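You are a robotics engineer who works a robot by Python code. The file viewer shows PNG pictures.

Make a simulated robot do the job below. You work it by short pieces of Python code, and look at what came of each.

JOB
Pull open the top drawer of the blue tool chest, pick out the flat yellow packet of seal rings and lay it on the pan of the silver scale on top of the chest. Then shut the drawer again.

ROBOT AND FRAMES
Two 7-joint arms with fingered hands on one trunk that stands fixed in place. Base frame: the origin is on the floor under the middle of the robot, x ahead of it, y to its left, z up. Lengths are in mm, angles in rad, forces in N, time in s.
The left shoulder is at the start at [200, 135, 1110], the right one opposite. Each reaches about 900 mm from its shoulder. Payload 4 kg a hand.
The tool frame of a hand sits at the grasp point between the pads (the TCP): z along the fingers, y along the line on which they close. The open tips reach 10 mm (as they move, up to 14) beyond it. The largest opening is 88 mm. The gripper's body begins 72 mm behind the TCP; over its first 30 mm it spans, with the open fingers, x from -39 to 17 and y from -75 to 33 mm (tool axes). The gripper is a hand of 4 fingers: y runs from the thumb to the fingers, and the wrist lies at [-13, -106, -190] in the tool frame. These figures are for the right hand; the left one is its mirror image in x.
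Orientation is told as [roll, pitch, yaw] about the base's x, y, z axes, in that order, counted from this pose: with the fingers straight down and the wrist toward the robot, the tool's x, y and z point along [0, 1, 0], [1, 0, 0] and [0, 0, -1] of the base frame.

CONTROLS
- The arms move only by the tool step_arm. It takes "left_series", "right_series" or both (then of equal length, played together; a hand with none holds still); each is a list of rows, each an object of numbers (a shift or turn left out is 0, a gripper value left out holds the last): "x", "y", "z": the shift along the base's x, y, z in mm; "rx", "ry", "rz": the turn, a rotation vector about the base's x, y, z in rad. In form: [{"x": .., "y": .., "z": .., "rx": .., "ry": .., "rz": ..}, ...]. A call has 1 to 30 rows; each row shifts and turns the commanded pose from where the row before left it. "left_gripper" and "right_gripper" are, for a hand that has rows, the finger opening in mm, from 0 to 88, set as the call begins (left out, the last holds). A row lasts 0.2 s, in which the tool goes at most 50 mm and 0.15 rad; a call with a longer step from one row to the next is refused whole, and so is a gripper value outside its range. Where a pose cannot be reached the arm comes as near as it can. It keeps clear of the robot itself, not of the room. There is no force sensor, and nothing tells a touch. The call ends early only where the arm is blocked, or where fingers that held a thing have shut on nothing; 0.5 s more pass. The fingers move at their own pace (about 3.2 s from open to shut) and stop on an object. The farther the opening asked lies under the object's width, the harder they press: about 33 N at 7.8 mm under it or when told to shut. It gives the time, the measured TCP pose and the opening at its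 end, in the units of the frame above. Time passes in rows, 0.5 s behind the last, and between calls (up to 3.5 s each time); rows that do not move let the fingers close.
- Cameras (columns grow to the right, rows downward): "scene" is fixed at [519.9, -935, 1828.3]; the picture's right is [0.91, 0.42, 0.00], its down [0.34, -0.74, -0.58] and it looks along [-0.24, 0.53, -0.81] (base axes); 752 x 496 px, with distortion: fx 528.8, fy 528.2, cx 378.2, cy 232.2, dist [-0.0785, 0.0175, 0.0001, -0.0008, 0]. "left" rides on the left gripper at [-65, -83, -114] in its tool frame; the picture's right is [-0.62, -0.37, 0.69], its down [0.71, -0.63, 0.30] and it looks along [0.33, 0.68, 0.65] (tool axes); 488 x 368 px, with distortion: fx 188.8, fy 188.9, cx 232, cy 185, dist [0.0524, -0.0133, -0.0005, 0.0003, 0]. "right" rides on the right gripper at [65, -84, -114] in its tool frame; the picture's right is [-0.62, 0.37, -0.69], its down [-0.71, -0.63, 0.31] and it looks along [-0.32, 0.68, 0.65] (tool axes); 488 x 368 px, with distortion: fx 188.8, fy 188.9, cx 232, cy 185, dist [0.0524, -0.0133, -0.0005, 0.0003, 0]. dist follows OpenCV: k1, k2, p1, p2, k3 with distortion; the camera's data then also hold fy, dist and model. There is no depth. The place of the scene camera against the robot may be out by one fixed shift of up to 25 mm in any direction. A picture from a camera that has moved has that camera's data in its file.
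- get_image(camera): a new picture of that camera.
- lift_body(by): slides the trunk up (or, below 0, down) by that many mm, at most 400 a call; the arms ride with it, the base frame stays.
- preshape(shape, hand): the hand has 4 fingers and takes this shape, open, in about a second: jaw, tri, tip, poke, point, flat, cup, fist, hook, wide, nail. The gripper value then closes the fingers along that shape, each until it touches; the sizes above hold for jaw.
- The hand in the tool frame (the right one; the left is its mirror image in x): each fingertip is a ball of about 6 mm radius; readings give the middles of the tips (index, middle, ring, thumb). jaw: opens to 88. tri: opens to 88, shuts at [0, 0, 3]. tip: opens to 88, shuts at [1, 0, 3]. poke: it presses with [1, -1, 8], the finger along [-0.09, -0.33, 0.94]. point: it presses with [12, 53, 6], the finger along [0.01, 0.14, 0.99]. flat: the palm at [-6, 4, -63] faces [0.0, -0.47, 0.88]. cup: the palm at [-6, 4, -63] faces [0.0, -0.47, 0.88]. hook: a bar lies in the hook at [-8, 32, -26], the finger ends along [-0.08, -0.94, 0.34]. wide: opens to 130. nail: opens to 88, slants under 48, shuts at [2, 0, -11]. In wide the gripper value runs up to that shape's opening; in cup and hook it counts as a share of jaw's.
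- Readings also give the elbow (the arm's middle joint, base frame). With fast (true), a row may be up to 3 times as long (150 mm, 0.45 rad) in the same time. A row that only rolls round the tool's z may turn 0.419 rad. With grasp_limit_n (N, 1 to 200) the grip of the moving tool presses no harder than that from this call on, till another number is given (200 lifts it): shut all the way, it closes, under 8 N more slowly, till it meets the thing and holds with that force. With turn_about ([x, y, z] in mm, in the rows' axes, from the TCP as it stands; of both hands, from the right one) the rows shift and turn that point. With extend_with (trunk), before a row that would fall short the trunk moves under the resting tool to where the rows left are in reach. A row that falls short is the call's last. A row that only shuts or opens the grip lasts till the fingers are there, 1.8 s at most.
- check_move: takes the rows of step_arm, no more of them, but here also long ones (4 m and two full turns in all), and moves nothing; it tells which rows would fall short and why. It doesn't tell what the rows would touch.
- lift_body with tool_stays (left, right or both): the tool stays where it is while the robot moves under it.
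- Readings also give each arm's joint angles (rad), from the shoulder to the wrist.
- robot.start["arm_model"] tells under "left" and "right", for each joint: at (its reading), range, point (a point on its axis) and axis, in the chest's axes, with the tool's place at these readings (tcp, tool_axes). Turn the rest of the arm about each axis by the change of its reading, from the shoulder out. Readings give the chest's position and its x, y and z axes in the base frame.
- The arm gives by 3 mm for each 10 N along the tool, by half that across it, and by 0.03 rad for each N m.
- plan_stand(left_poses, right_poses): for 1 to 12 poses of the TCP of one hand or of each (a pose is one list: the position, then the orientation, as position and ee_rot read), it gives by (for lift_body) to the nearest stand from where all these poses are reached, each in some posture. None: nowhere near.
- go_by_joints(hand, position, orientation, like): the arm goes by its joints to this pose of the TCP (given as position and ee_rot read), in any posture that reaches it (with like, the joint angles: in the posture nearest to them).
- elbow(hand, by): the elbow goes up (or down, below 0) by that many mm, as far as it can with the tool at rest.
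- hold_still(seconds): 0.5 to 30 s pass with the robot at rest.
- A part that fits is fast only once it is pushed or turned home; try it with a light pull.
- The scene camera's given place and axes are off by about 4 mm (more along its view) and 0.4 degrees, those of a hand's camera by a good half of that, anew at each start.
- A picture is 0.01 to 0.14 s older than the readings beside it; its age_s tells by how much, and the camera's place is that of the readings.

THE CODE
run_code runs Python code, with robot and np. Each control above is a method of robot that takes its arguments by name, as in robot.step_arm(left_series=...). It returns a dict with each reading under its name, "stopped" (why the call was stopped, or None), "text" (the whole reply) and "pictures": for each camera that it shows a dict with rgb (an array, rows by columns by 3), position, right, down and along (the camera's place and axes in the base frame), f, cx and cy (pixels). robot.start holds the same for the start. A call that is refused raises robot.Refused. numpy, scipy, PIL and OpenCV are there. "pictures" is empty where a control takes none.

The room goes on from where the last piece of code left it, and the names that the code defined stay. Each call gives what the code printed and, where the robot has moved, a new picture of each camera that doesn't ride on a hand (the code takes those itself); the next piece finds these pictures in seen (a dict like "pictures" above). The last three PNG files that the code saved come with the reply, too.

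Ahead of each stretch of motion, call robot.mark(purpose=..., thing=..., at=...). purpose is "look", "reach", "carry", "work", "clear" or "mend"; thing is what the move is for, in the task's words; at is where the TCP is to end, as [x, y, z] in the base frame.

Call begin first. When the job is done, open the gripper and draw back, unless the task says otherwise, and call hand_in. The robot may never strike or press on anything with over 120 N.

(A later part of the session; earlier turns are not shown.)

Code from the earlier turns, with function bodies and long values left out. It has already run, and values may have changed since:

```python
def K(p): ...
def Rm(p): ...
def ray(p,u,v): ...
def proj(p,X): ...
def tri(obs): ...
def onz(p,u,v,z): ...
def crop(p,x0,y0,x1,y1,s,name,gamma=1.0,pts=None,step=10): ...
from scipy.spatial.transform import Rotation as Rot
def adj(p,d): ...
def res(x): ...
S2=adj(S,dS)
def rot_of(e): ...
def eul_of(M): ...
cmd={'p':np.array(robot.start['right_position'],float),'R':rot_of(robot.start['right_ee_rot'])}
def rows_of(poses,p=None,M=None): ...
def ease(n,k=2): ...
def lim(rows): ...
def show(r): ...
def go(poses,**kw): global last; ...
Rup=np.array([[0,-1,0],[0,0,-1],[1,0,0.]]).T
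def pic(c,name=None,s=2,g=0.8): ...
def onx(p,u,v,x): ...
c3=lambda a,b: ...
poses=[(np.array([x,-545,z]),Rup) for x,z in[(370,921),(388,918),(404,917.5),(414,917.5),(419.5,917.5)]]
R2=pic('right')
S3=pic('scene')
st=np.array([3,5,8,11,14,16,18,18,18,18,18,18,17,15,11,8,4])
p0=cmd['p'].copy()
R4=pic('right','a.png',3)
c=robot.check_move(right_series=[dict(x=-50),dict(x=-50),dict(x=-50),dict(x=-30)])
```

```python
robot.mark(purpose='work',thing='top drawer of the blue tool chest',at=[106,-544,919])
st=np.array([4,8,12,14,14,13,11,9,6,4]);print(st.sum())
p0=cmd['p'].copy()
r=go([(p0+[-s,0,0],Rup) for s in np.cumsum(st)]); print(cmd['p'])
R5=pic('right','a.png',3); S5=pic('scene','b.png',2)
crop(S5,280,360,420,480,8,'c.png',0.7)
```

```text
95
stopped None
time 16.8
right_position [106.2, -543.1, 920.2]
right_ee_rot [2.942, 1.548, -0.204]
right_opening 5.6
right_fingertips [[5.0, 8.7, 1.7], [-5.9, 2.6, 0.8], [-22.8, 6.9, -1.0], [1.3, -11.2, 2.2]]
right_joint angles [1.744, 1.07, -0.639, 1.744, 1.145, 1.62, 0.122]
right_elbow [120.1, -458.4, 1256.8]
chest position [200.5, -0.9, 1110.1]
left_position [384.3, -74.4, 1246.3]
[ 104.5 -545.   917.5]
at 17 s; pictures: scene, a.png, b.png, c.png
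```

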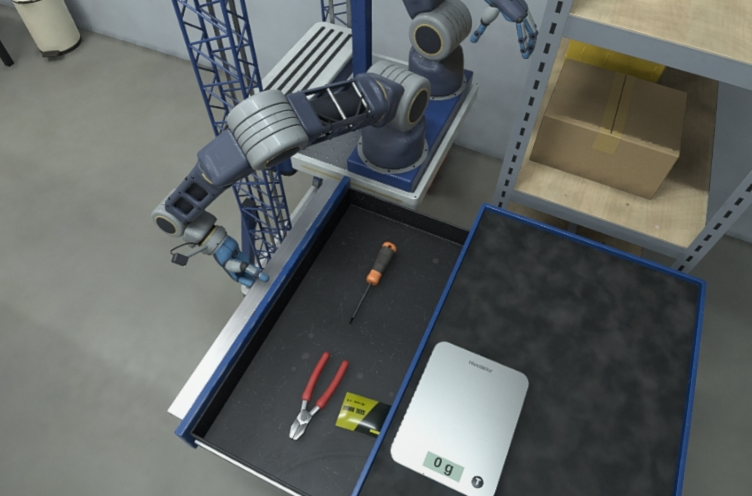

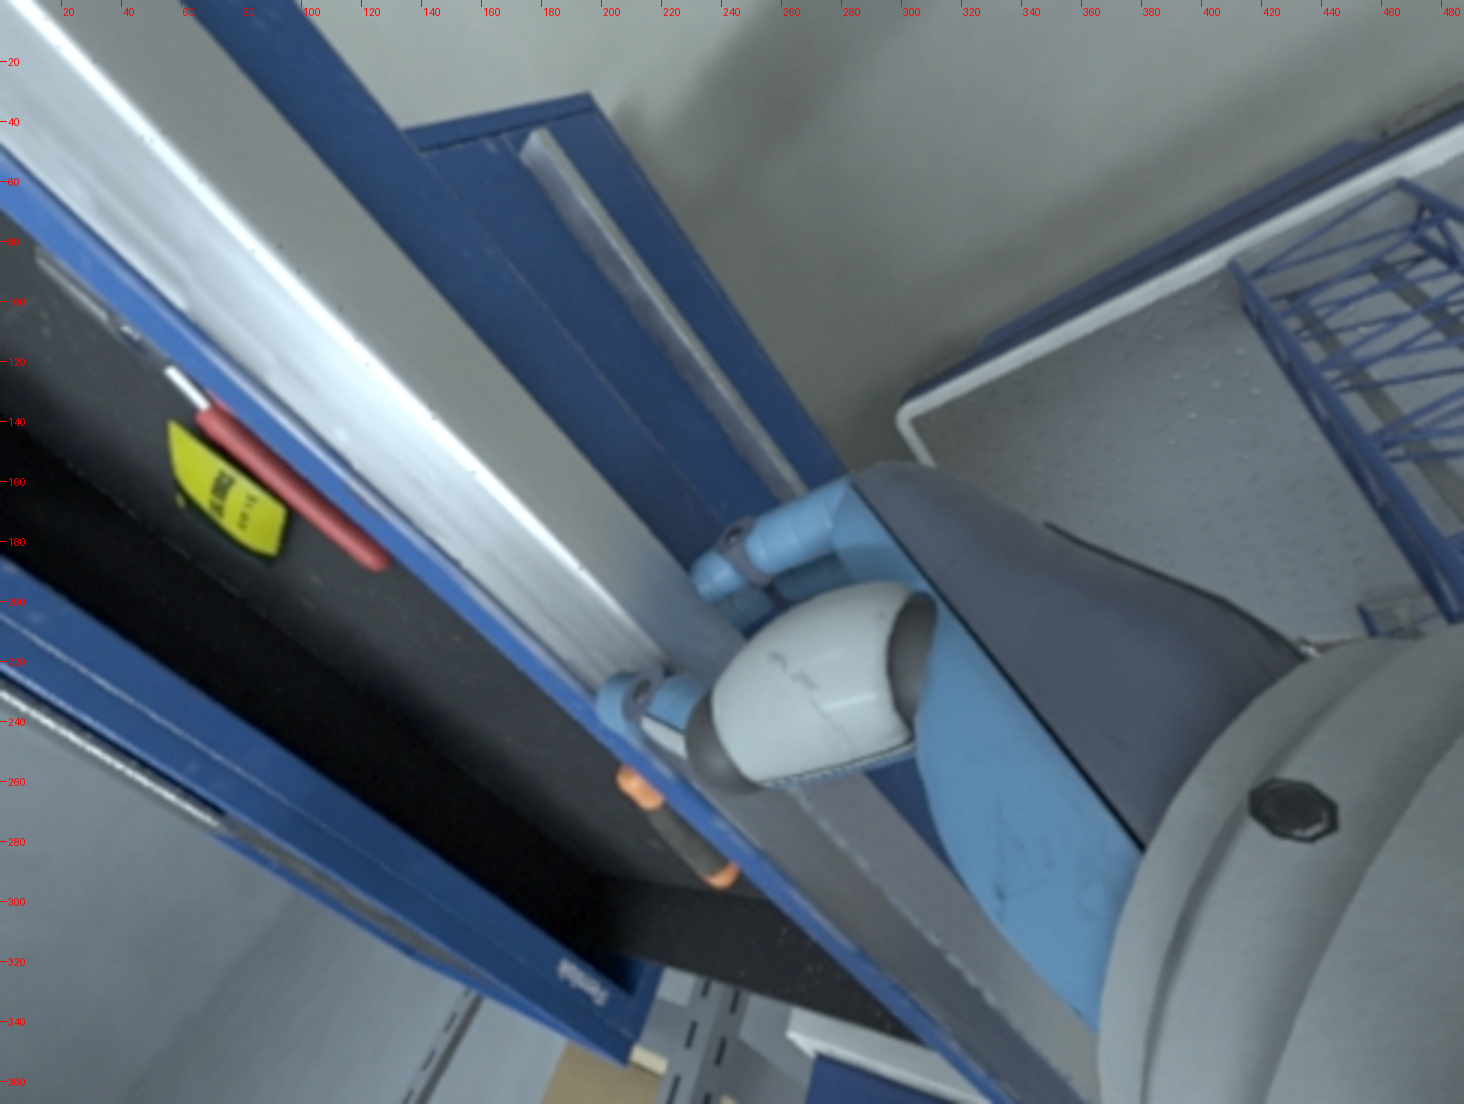

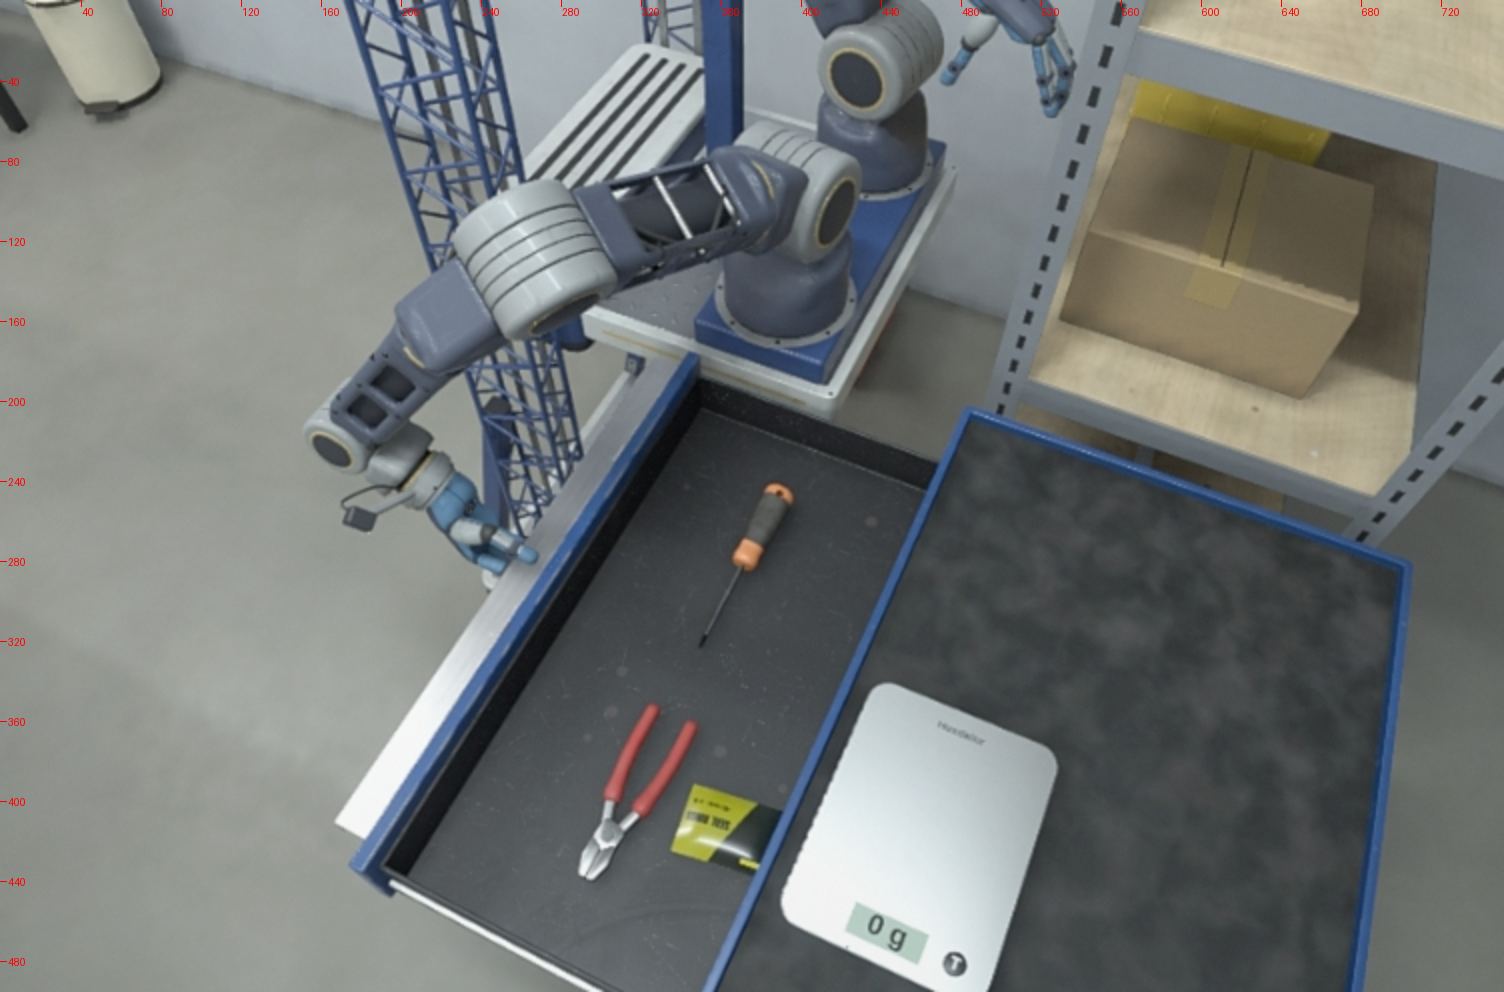

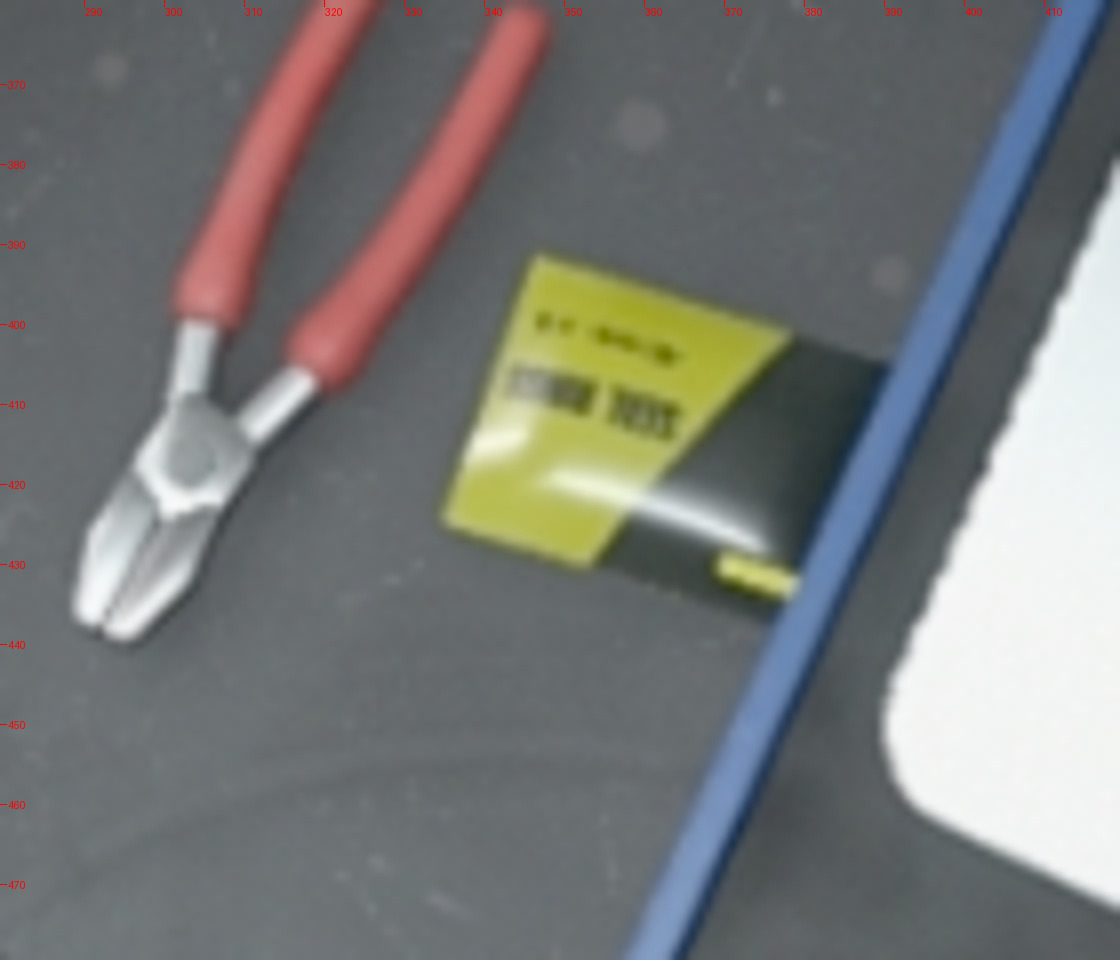

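```python
crop(R5,40,125,115,200,13,'a.png',0.5)
crop(R5,0,100,260,330,5,'b.png',0.45)
print('c1',tri([(R5,55.3,139.3),(S2,334.5,424.8)]))
print('c2',tri([(R5,95.7,168.8),(S2,346.5,391)]))
print('c3',tri([(R5,92,185),(S2,379,401)]))
print('label',tri([(R5,58.5,164.5),(S2,368.8,430)]))
for z in (860,866):
  print(z,[onz(S2,*q,z) for q in[(334.5,424.8),(346.5,391),(379,401),(353,431),(390,404.5),(376,437.5)]])
  print(' back wall',[onz(R5,*c3(*q),z) for q in[(0,405),(200,580),(595,872)]])
```

```text
c1 (array([ 347.4, -724.9,  863.1]), [2.8, 2.8])
c2 (array([ 339.2, -660.3,  861.3]), [3.2, 3.2])
c3 (array([ 402.1, -651.9,  862.3]), [2.5, 2.5])
label (array([ 407.9, -708.7,  868.6]), [2.5, 2.5])
860 [array([ 347.8, -721.5,  860. ]), array([ 339.5, -656.7,  860. ]), array([ 402.2, -648.7,  860. ]), array([ 382.7, -717.5,  860. ]), array([ 423.2, -646.2,  860. ]), array([ 424.7, -710.8,  860. ])]
 back wall [array([ 506.4, -826.9,  860. ]), array([ 548.1, -688. ,  860. ]), array([ 512.3, -279. ,  860. ])]
866 [array([ 348.9, -722.9,  866. ]), array([ 340.7, -658.4,  866. ]), array([ 403. , -650.4,  866. ]), array([ 383.6, -718.9,  866. ]), array([ 423.9, -648. ,  866. ]), array([ 425.4, -712.2,  866. ])]
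 back wall [array([ 484.3, -817.5,  866. ]), array([ 524.2, -684.6,  866. ]), array([ 490. , -293.1,  866. ])]
at 17 s; pictures: a.png, b.png
```

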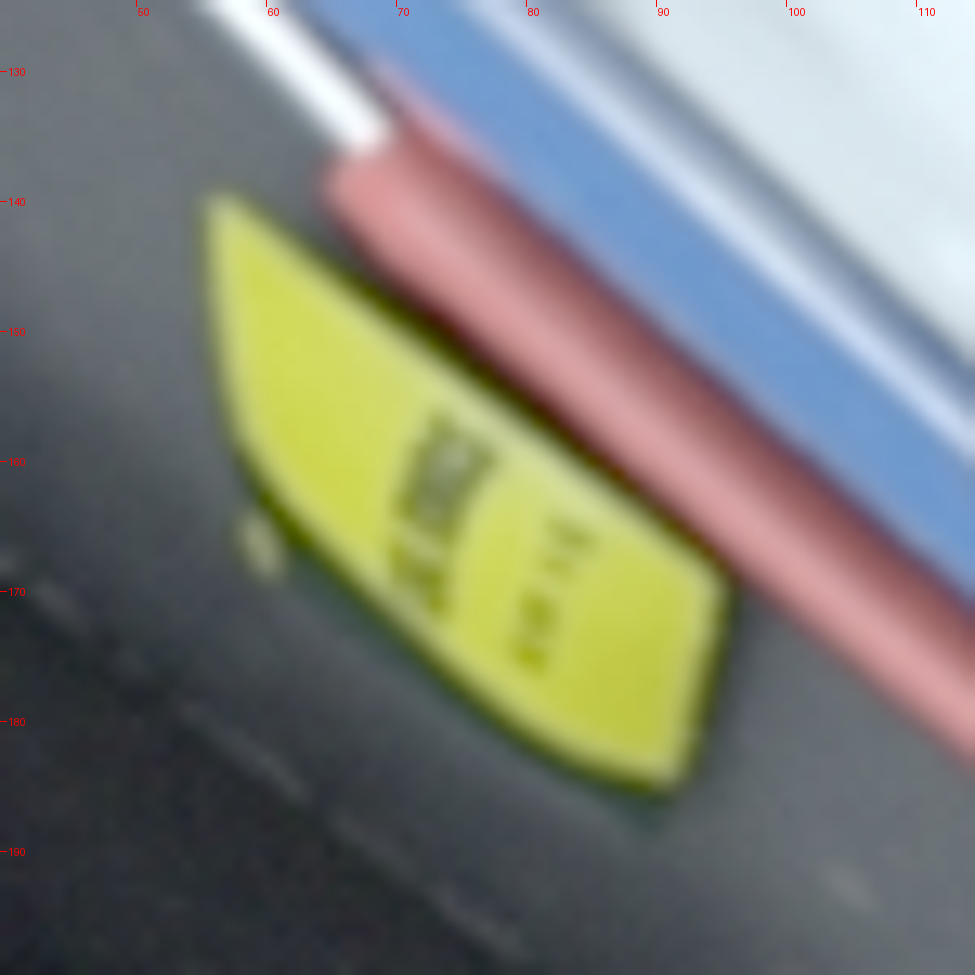

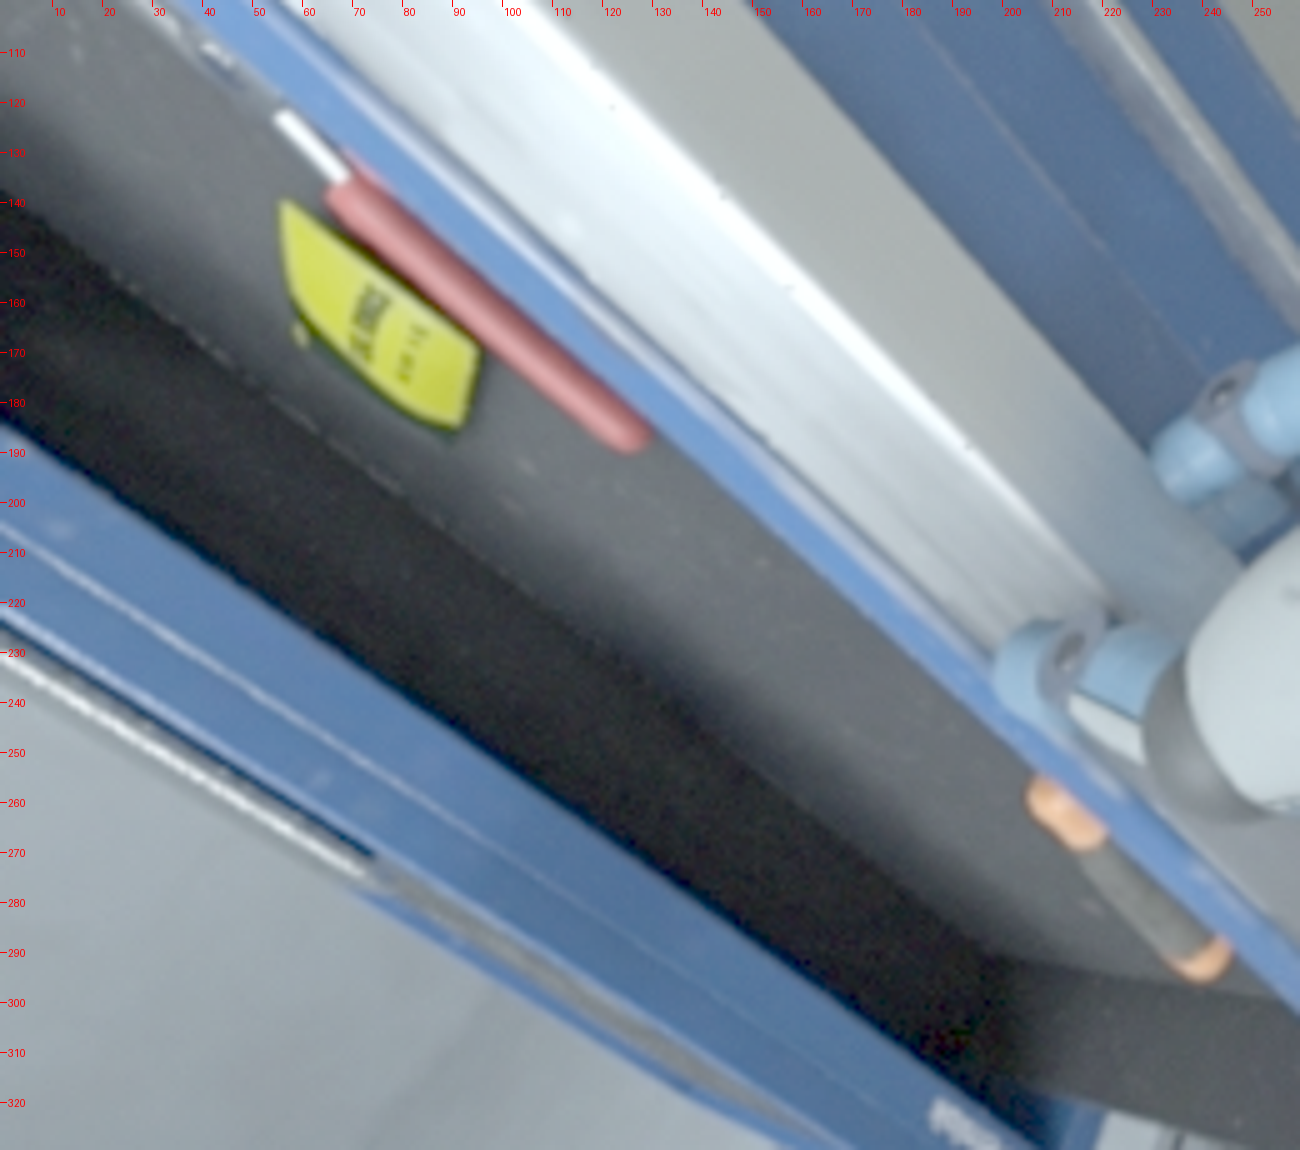

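```python
robot.mark(purpose='work',thing='top drawer of the blue tool chest',at=[62,-544,919])
for k in range(2):
    p0=cmd['p'].copy()
    r=go([(p0+[-s,0,0],Rup) for s in (5,11,17,22)])
    lag=r['right_position'][0]-(p0[0]-22)-1.7; print('lag',lag)
    if lag>2.5 or r['stopped']: break
R6=pic('right','a.png',3); S6=pic('scene','b.png',2)
crop(S6,290,360,410,460,10,'c.png',0.7)
```

```text
stopped None
time 18.0
right_position [86.0, -543.5, 920.1]
right_ee_rot [3.0, 1.549, -0.144]
right_opening 5.6
right_fingertips [[5.0, 8.7, 1.7], [-5.9, 2.6, 0.8], [-22.8, 6.9, -1.0], [1.3, -11.2, 2.2]]
right_joint angles [1.785, 1.091, -0.646, 1.689, 1.122, 1.648, 0.127]
right_elbow [105.9, -455.4, 1248.0]
chest position [200.5, -0.9, 1110.0]
left_position [384.2, -74.4, 1246.3]
lag 1.8
stopped None
time 19.0
right_position [63.6, -544.9, 920.9]
right_ee_rot [2.972, 1.55, -0.172]
right_opening 5.6
right_fingertips [[5.0, 8.7, 1.7], [-5.9, 2.6, 0.8], [-22.8, 6.9, -1.0], [1.3, -11.2, 2.2]]
right_joint angles [1.831, 1.114, -0.651, 1.627, 1.103, 1.677, 0.134]
right_elbow [93.0, -457.0, 1242.5]
chest position [200.4, -0.9, 1110.1]
left_position [384.2, -74.4, 1246.4]
lag 1.4000000000000015
at 19 s; pictures: scene, a.png, b.png, c.png
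```

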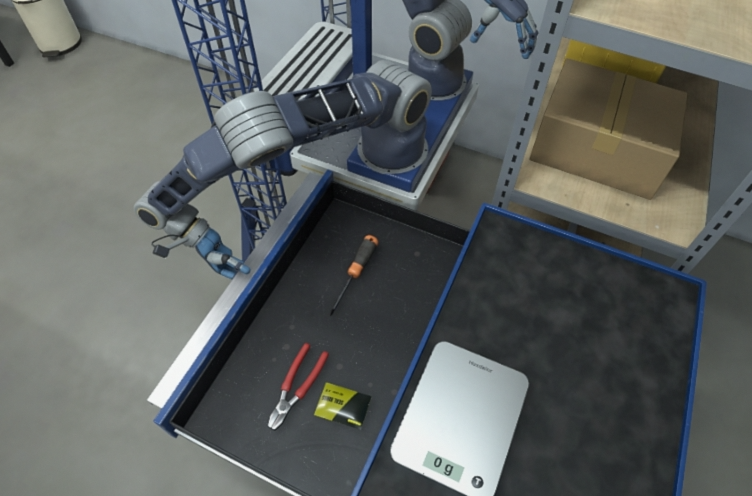

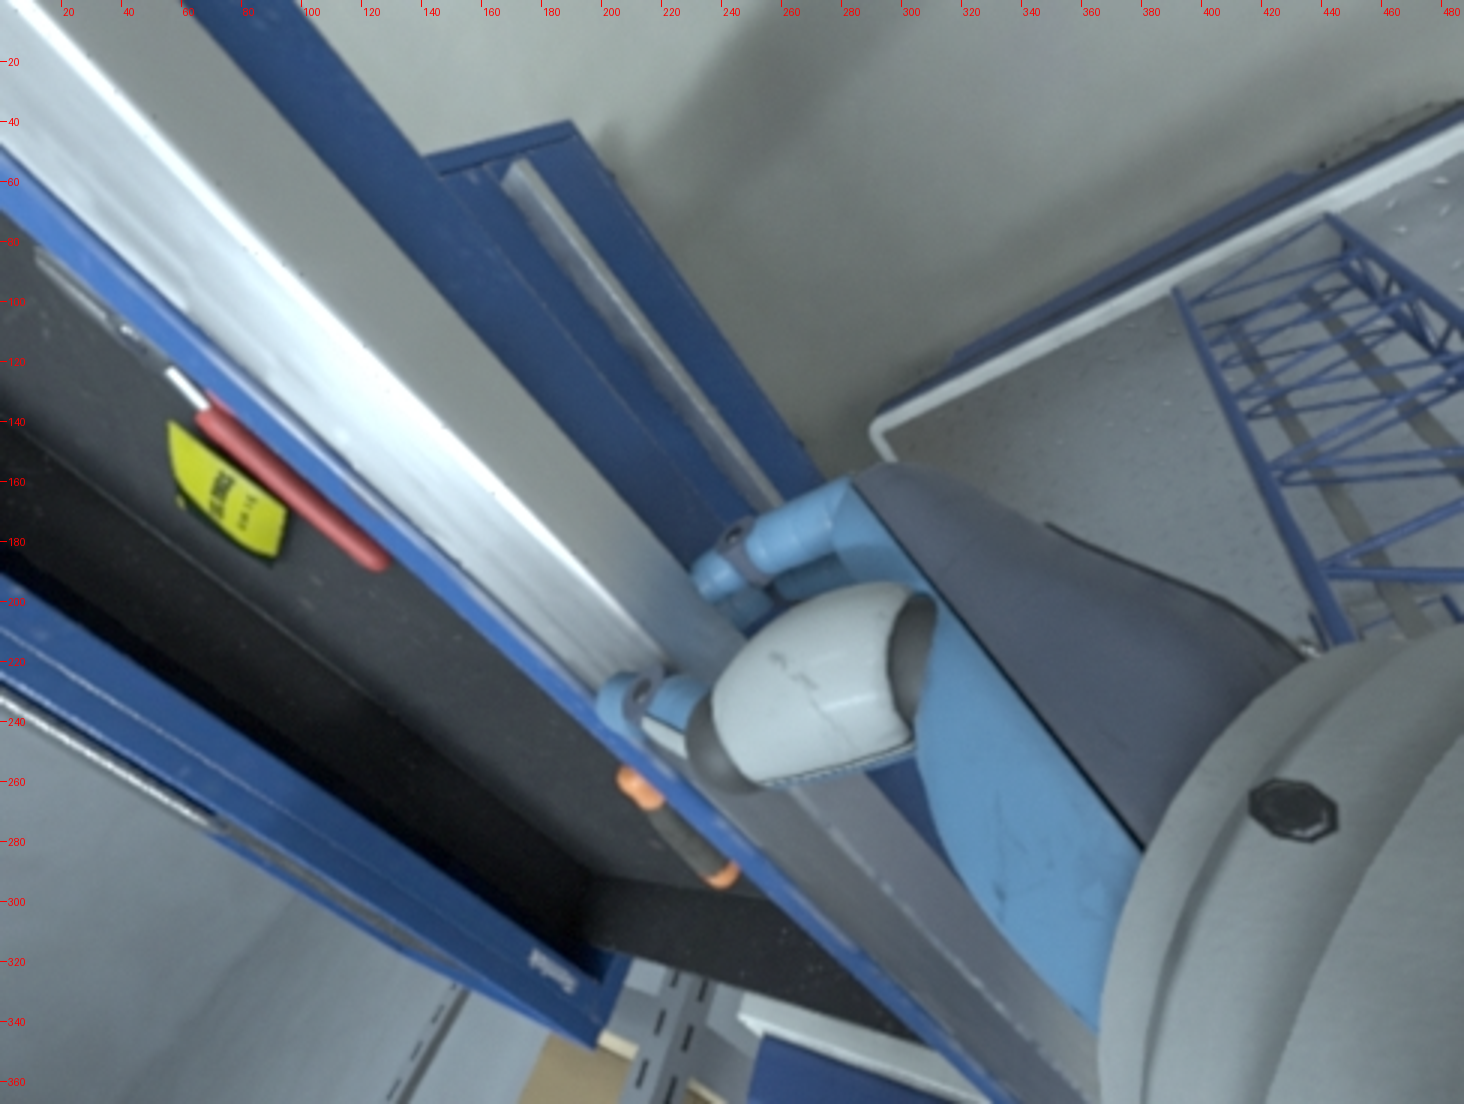

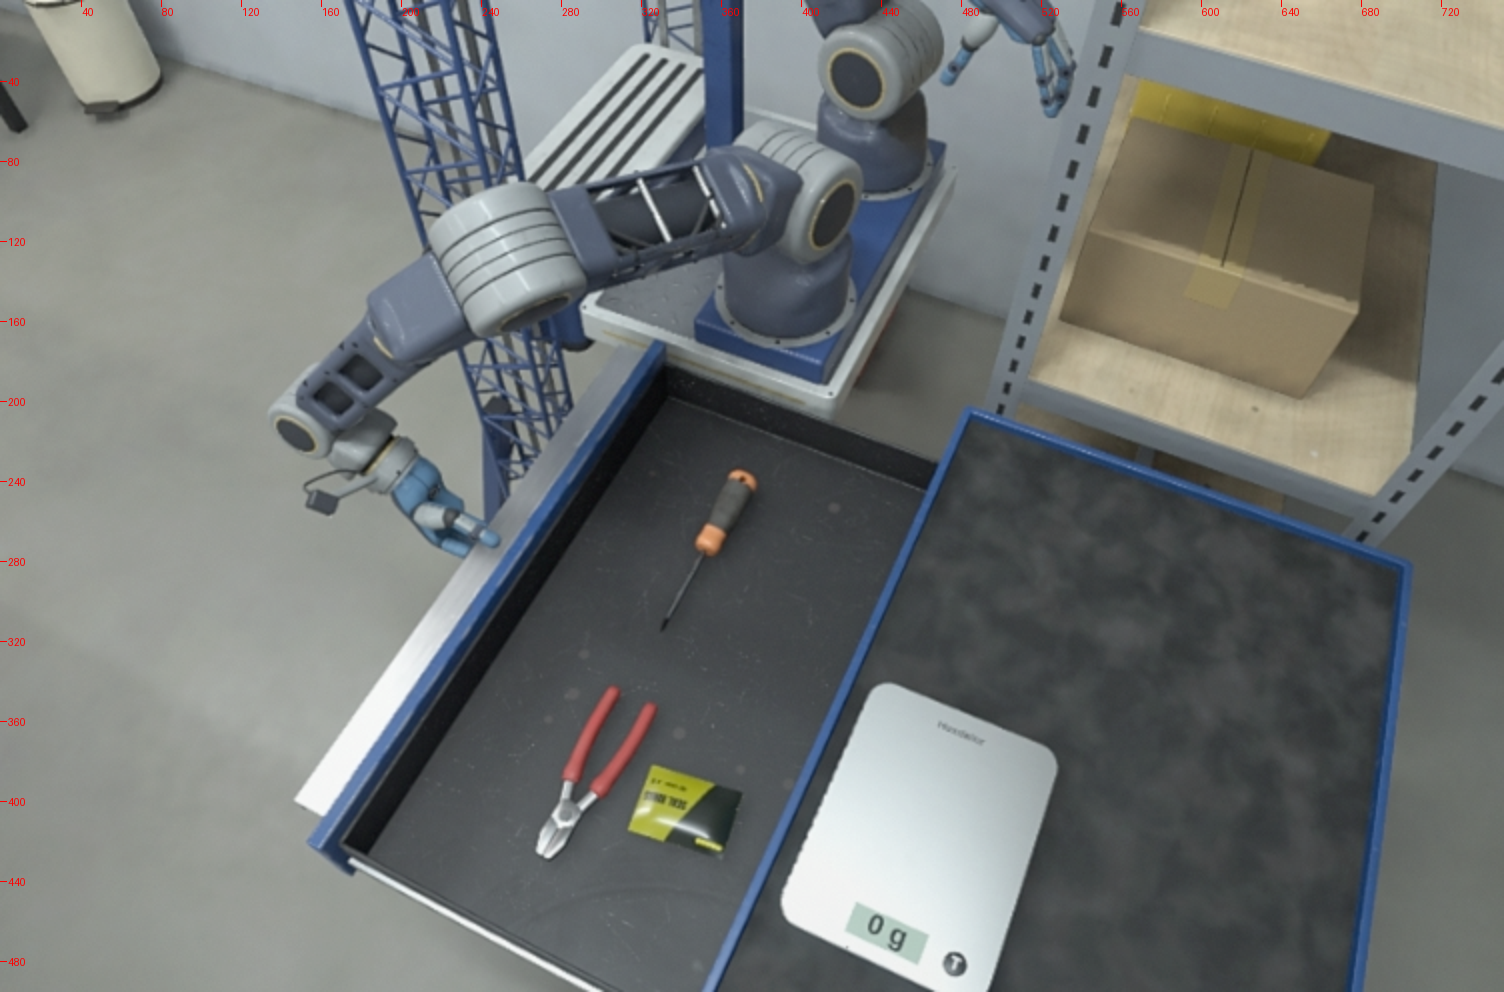

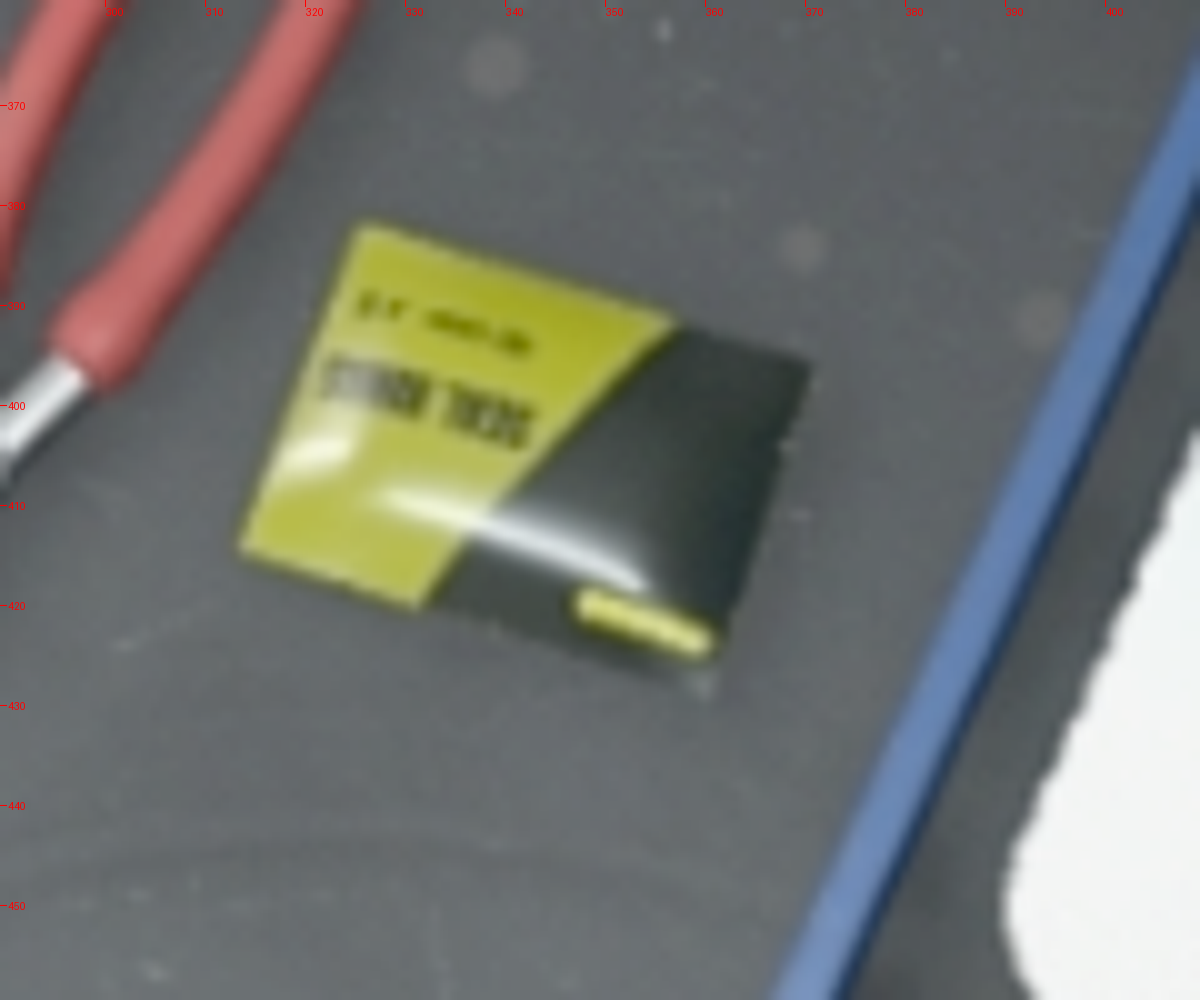

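```python
C=np.array([onz(S2,*q,862) for q in[(313.2,414.5),(325.5,381.3),(370.7,395.6),(360,429.5)]]);print(C,C.mean(0))
u=(C[2]-C[1]+C[3]-C[0])/2;v=(C[1]-C[0]+C[2]-C[3])/2
ang=(np.arctan2(u[1],u[0])+np.arctan2(v[1],v[0])-np.pi/2)/2;print(np.linalg.norm(u),np.linalg.norm(v),np.degrees(ang))
Rg=rot_of([0,0,ang-np.pi/2])
from scipy.interpolate import CubicSpline,PchipInterpolator
def curve(W,ss):
    W=np.array(W,float); t=np.r_[0,np.cumsum(np.linalg.norm(np.diff(W,axis=0),axis=1))]; return PchipInterpolator(t/t[-1],W)(ss)
def slerp(A,B,s): return Rot.from_rotvec(Rot.from_matrix(B@A.T).as_rotvec()*s).as_matrix()@A
p0=cmd['p'].copy()
back=[(p0+d,Rup) for d in([-8,0,0],[-24,0,0],[-38,0,5])]
ss=ease(19,1)
pts=curve([back[-1][0],[14,-555,985],[60,-590,1040],[220,-655,1030],[325,-681,985],[341,-684,935]],ss)
rs=np.r_[ease(17,1),1,1]
poses=back+[(q,slerp(Rup,Rg,s)) for q,s in zip(pts,rs)]
print(lim(rows_of(poses)))
hand=np.array([[x,y,z] for x in(-39,-10,20) for y in np.linspace(-57,62,9) for z in np.linspace(-109,10,9)]+[[65+a,-84+b,-114+c] for a in(-22,22) for b in(-22,22) for c in(-22,22)])
def dbox(W,lo,hi): return np.linalg.norm(np.maximum(0,np.maximum(np.array(lo)-W,W-np.array(hi))),axis=1).min().round()
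for q,N in poses:
    W=q+hand@N.T; print(q.round(),dbox(W,[47,-870,905],[83,-250,929]),dbox(W,[82,-870,850],[104,-250,955]),dbox(W,[440,-900,0],[900,-210,980]))
ext=poses+[(np.array([341,-684,864.]),Rg),(np.array([341,-684,1020.]),Rg),(np.array([545,-625,1020.]),Rg),(np.array([545,-625,988.]),Rg)]
print(robot.check_move(right_series=rows_of(ext))['text'])
```

```text
[[ 304.8 -721.7  862. ]
 [ 295.9 -657.   862. ]
 [ 384.3 -646.4  862. ]
 [ 393.2 -710.4  862. ]] [ 344.55  -683.875  862.   ]
89.07559991378112 64.96254690204198 7.467796624306727
(np.float64(31.310550784395637), np.float64(0.13570067183324355), 22)
[  52. -545.  918.] 0.0 20.0 378.0
[  36. -545.  918.] 0.0 36.0 394.0
[  22. -545.  922.] 14.0 50.0 408.0
[  18. -546.  937.] 19.0 53.0 409.0
[  14. -550.  964.] 24.0 56.0 410.0
[  14. -556.  988.] 28.0 59.0 408.0
[  24. -566. 1013.] 34.0 54.0 399.0
[  43. -580. 1033.] 43.0 44.0 381.0
[  63. -592. 1040.] 44.0 39.0 360.0
[  85. -603. 1040.] 44.0 31.0 337.0
[ 109. -614. 1039.] 46.0 22.0 312.0
[ 135. -625. 1037.] 50.0 23.0 285.0
[ 162. -636. 1035.] 64.0 31.0 257.0
[ 189. -645. 1033.] 84.0 51.0 231.0
[ 215. -653. 1031.] 107.0 76.0 206.0
[ 241. -661. 1026.] 131.0 101.0 180.0
[ 269. -668. 1018.] 158.0 130.0 153.0
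[ 296. -675. 1007.] 185.0 158.0 123.0
[ 317. -679.  993.] 198.0 172.0 97.0
[ 330. -682.  977.] 204.0 180.0 82.0
[ 339. -684.  950.] 210.0 188.0 66.0
[ 341. -684.  935.] 212.0 191.0 51.0
every row is in reach
right fingertips at the last pose, as now bent (base frame): [[552.0, -632.0, 988.0], [540.0, -628.0, 989.0], [524.0, -634.0, 991.0], [545.0, -613.0, 988.0]]
at 19 s; pictures: scene
```

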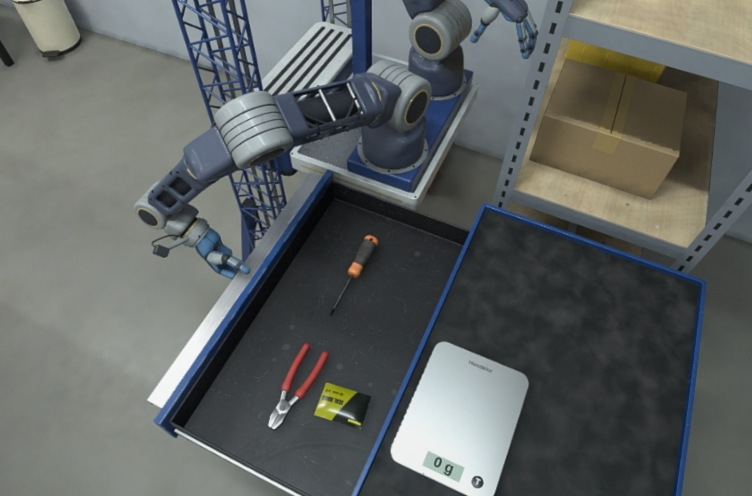

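```python
robot.mark(purpose='clear',thing='top drawer of the blue tool chest',at=[62,-544,919])
r=go([(cmd['p'],Rup)],right_gripper=52)
if r['right_opening']>44 and not r['stopped']:
    robot.mark(purpose='reach',thing='yellow packet of seal rings',at=[343,-683,937])
    r=go(poses,right_gripper=84)
R7=pic('right','a.png',3); S7=pic('scene','b.png',2)
```

```text
stopped None
time 20.4
right_position [61.1, -542.7, 919.5]
right_ee_rot [0.411, 1.567, -2.733]
right_opening 51.3
right_fingertips [[6.0, 32.0, 3.0], [-9.0, 31.4, 3.2], [-22.6, 31.5, -0.9], [0.2, -33.7, 1.6]]
right_joint angles [1.824, 1.107, -0.661, 1.632, 1.1, 1.662, 0.136]
right_elbow [94.1, -455.1, 1246.0]
chest position [200.4, -0.9, 1110.1]
left_position [384.1, -74.4, 1246.4]
stopped None
time 25.2
right_position [341.4, -682.9, 936.5]
right_ee_rot [0.0, -0.002, -1.438]
right_opening 77.9
right_fingertips [[6.8, 48.4, 3.1], [-8.5, 47.6, 3.7], [-23.5, 48.0, 0.0], [-0.5, -49.1, 1.2]]
right_joint angles [1.401, 0.661, 0.11, 1.895, 1.136, -0.145, -1.073]
right_elbow [247.3, -380.6, 1371.9]
chest position [200.8, -0.9, 1110.0]
left_position [384.6, -74.4, 1246.3]
at 25 s; pictures: scene, a.png, b.png
```

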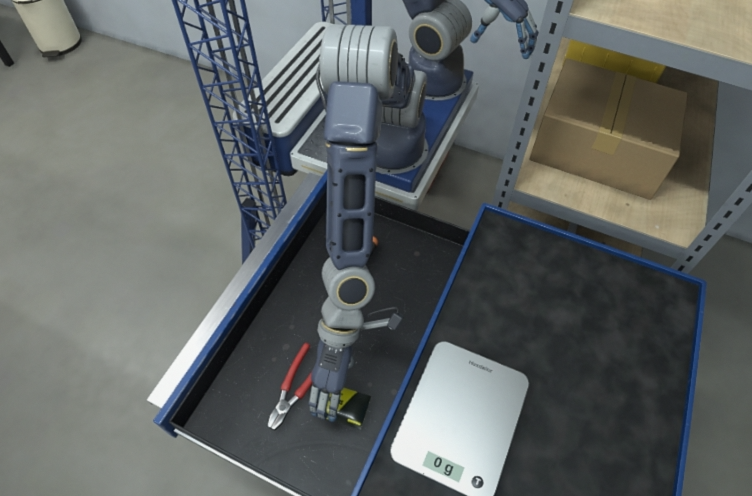

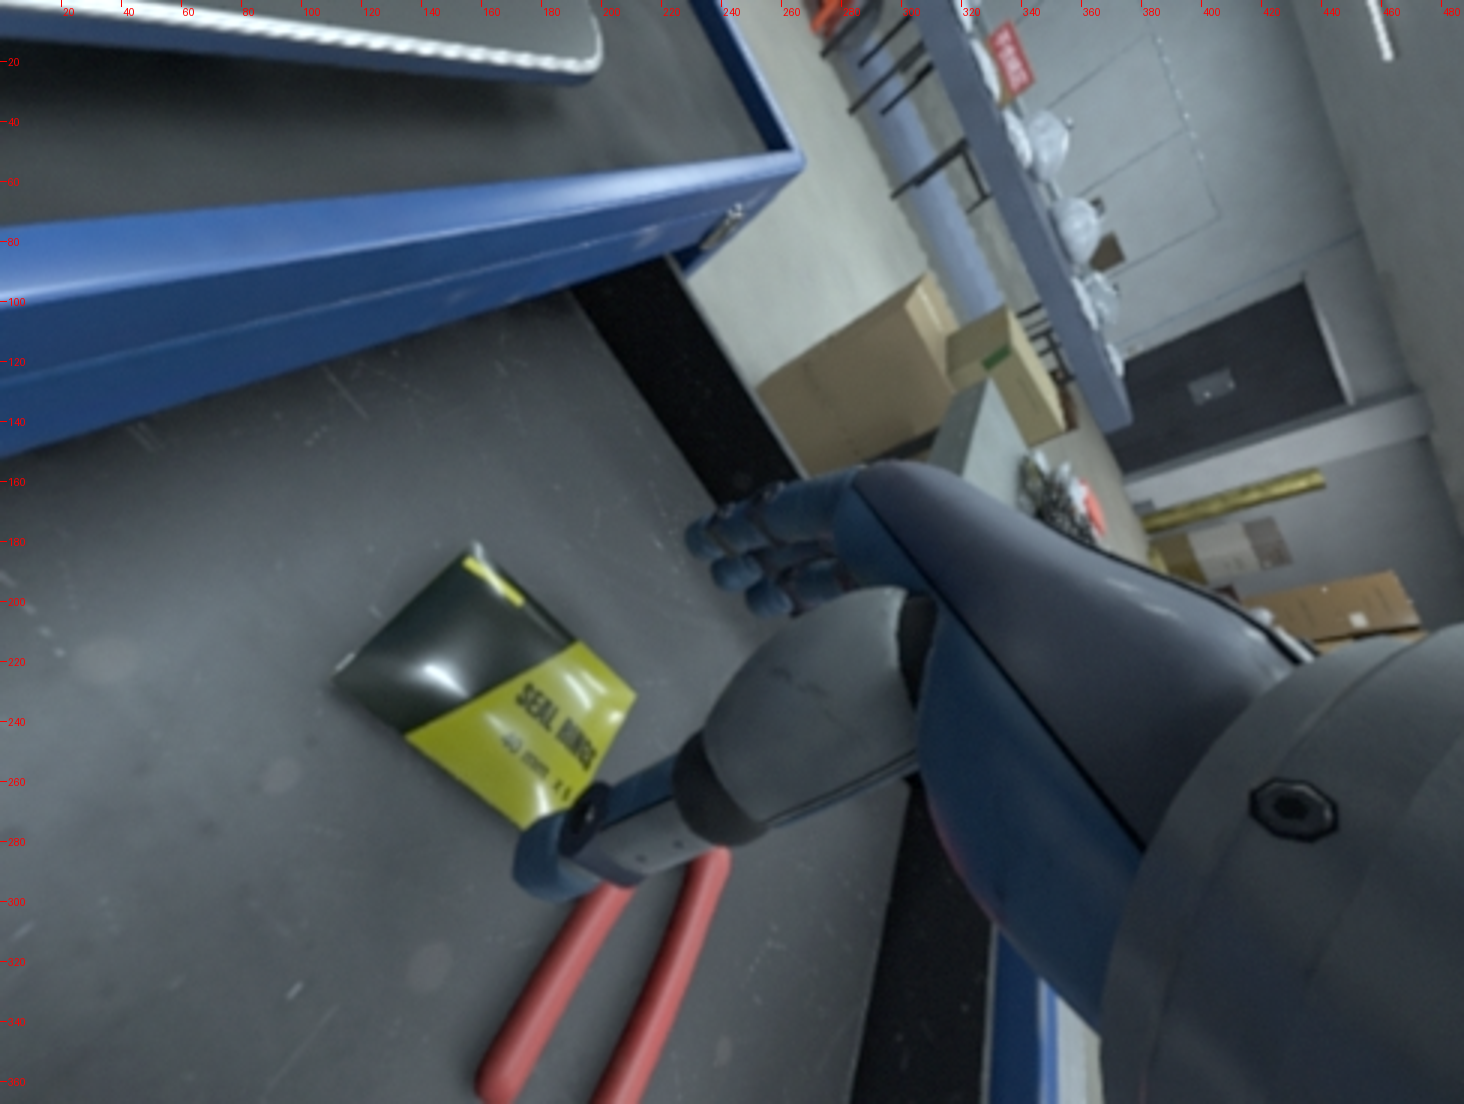

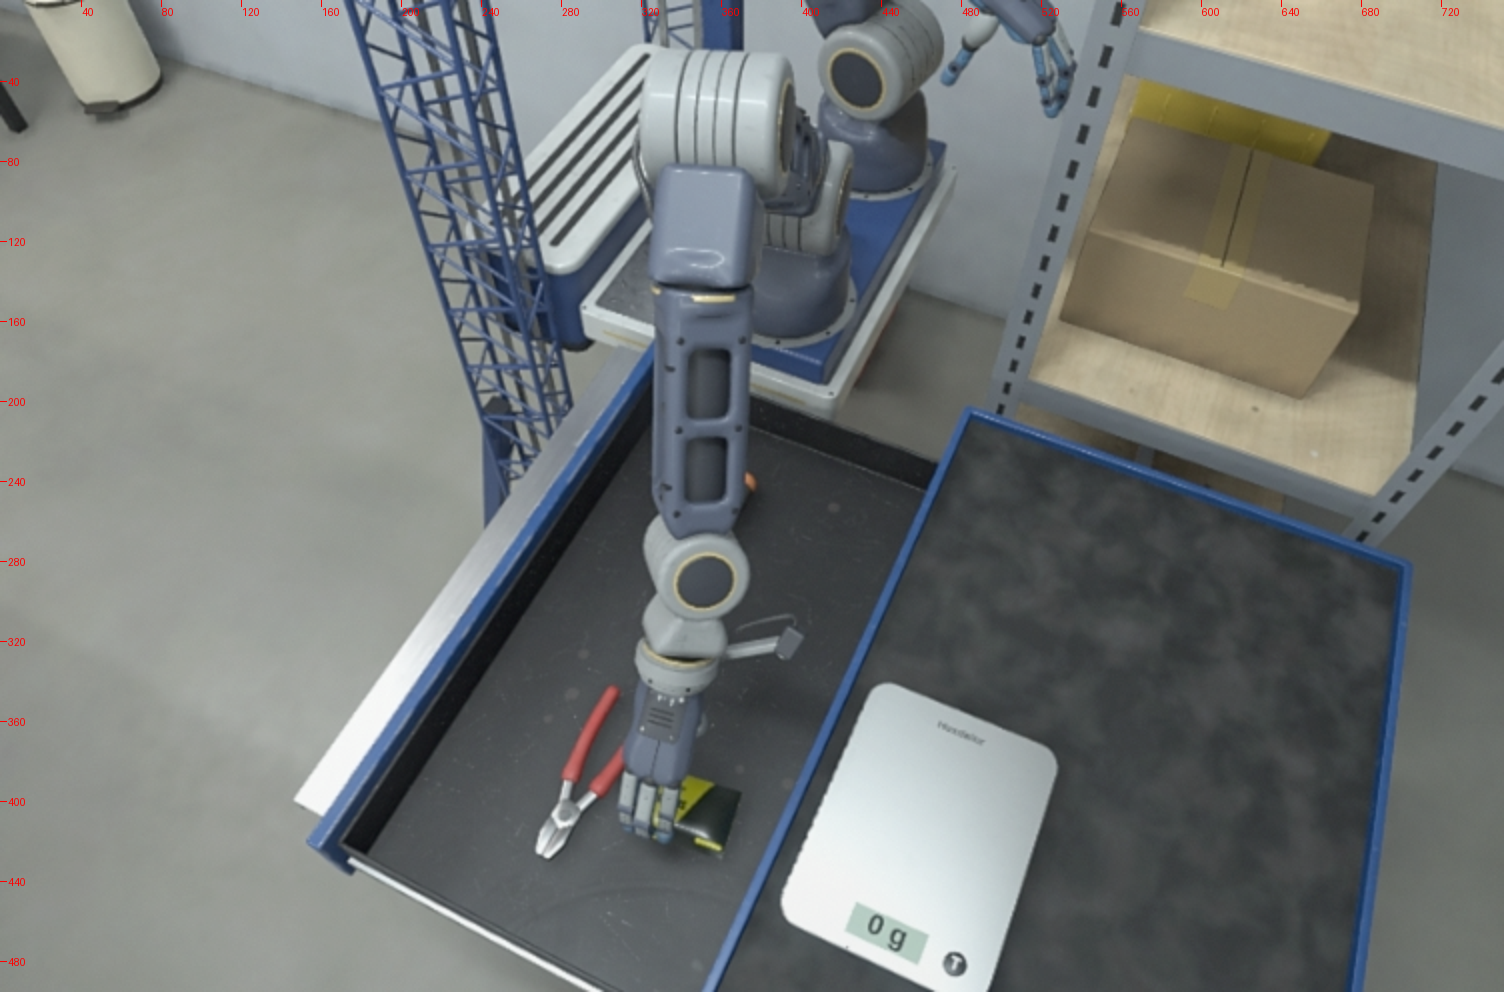

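```python
crop(R7,80,160,230,300,8,'a.png',0.7)
crop(R6,40,125,115,200,13,'b.png',0.5)
crop(S6,310,345,410,440,11,'c.png',0.6)
```

```text
at 25 s; pictures: a.png, b.png, c.png
```

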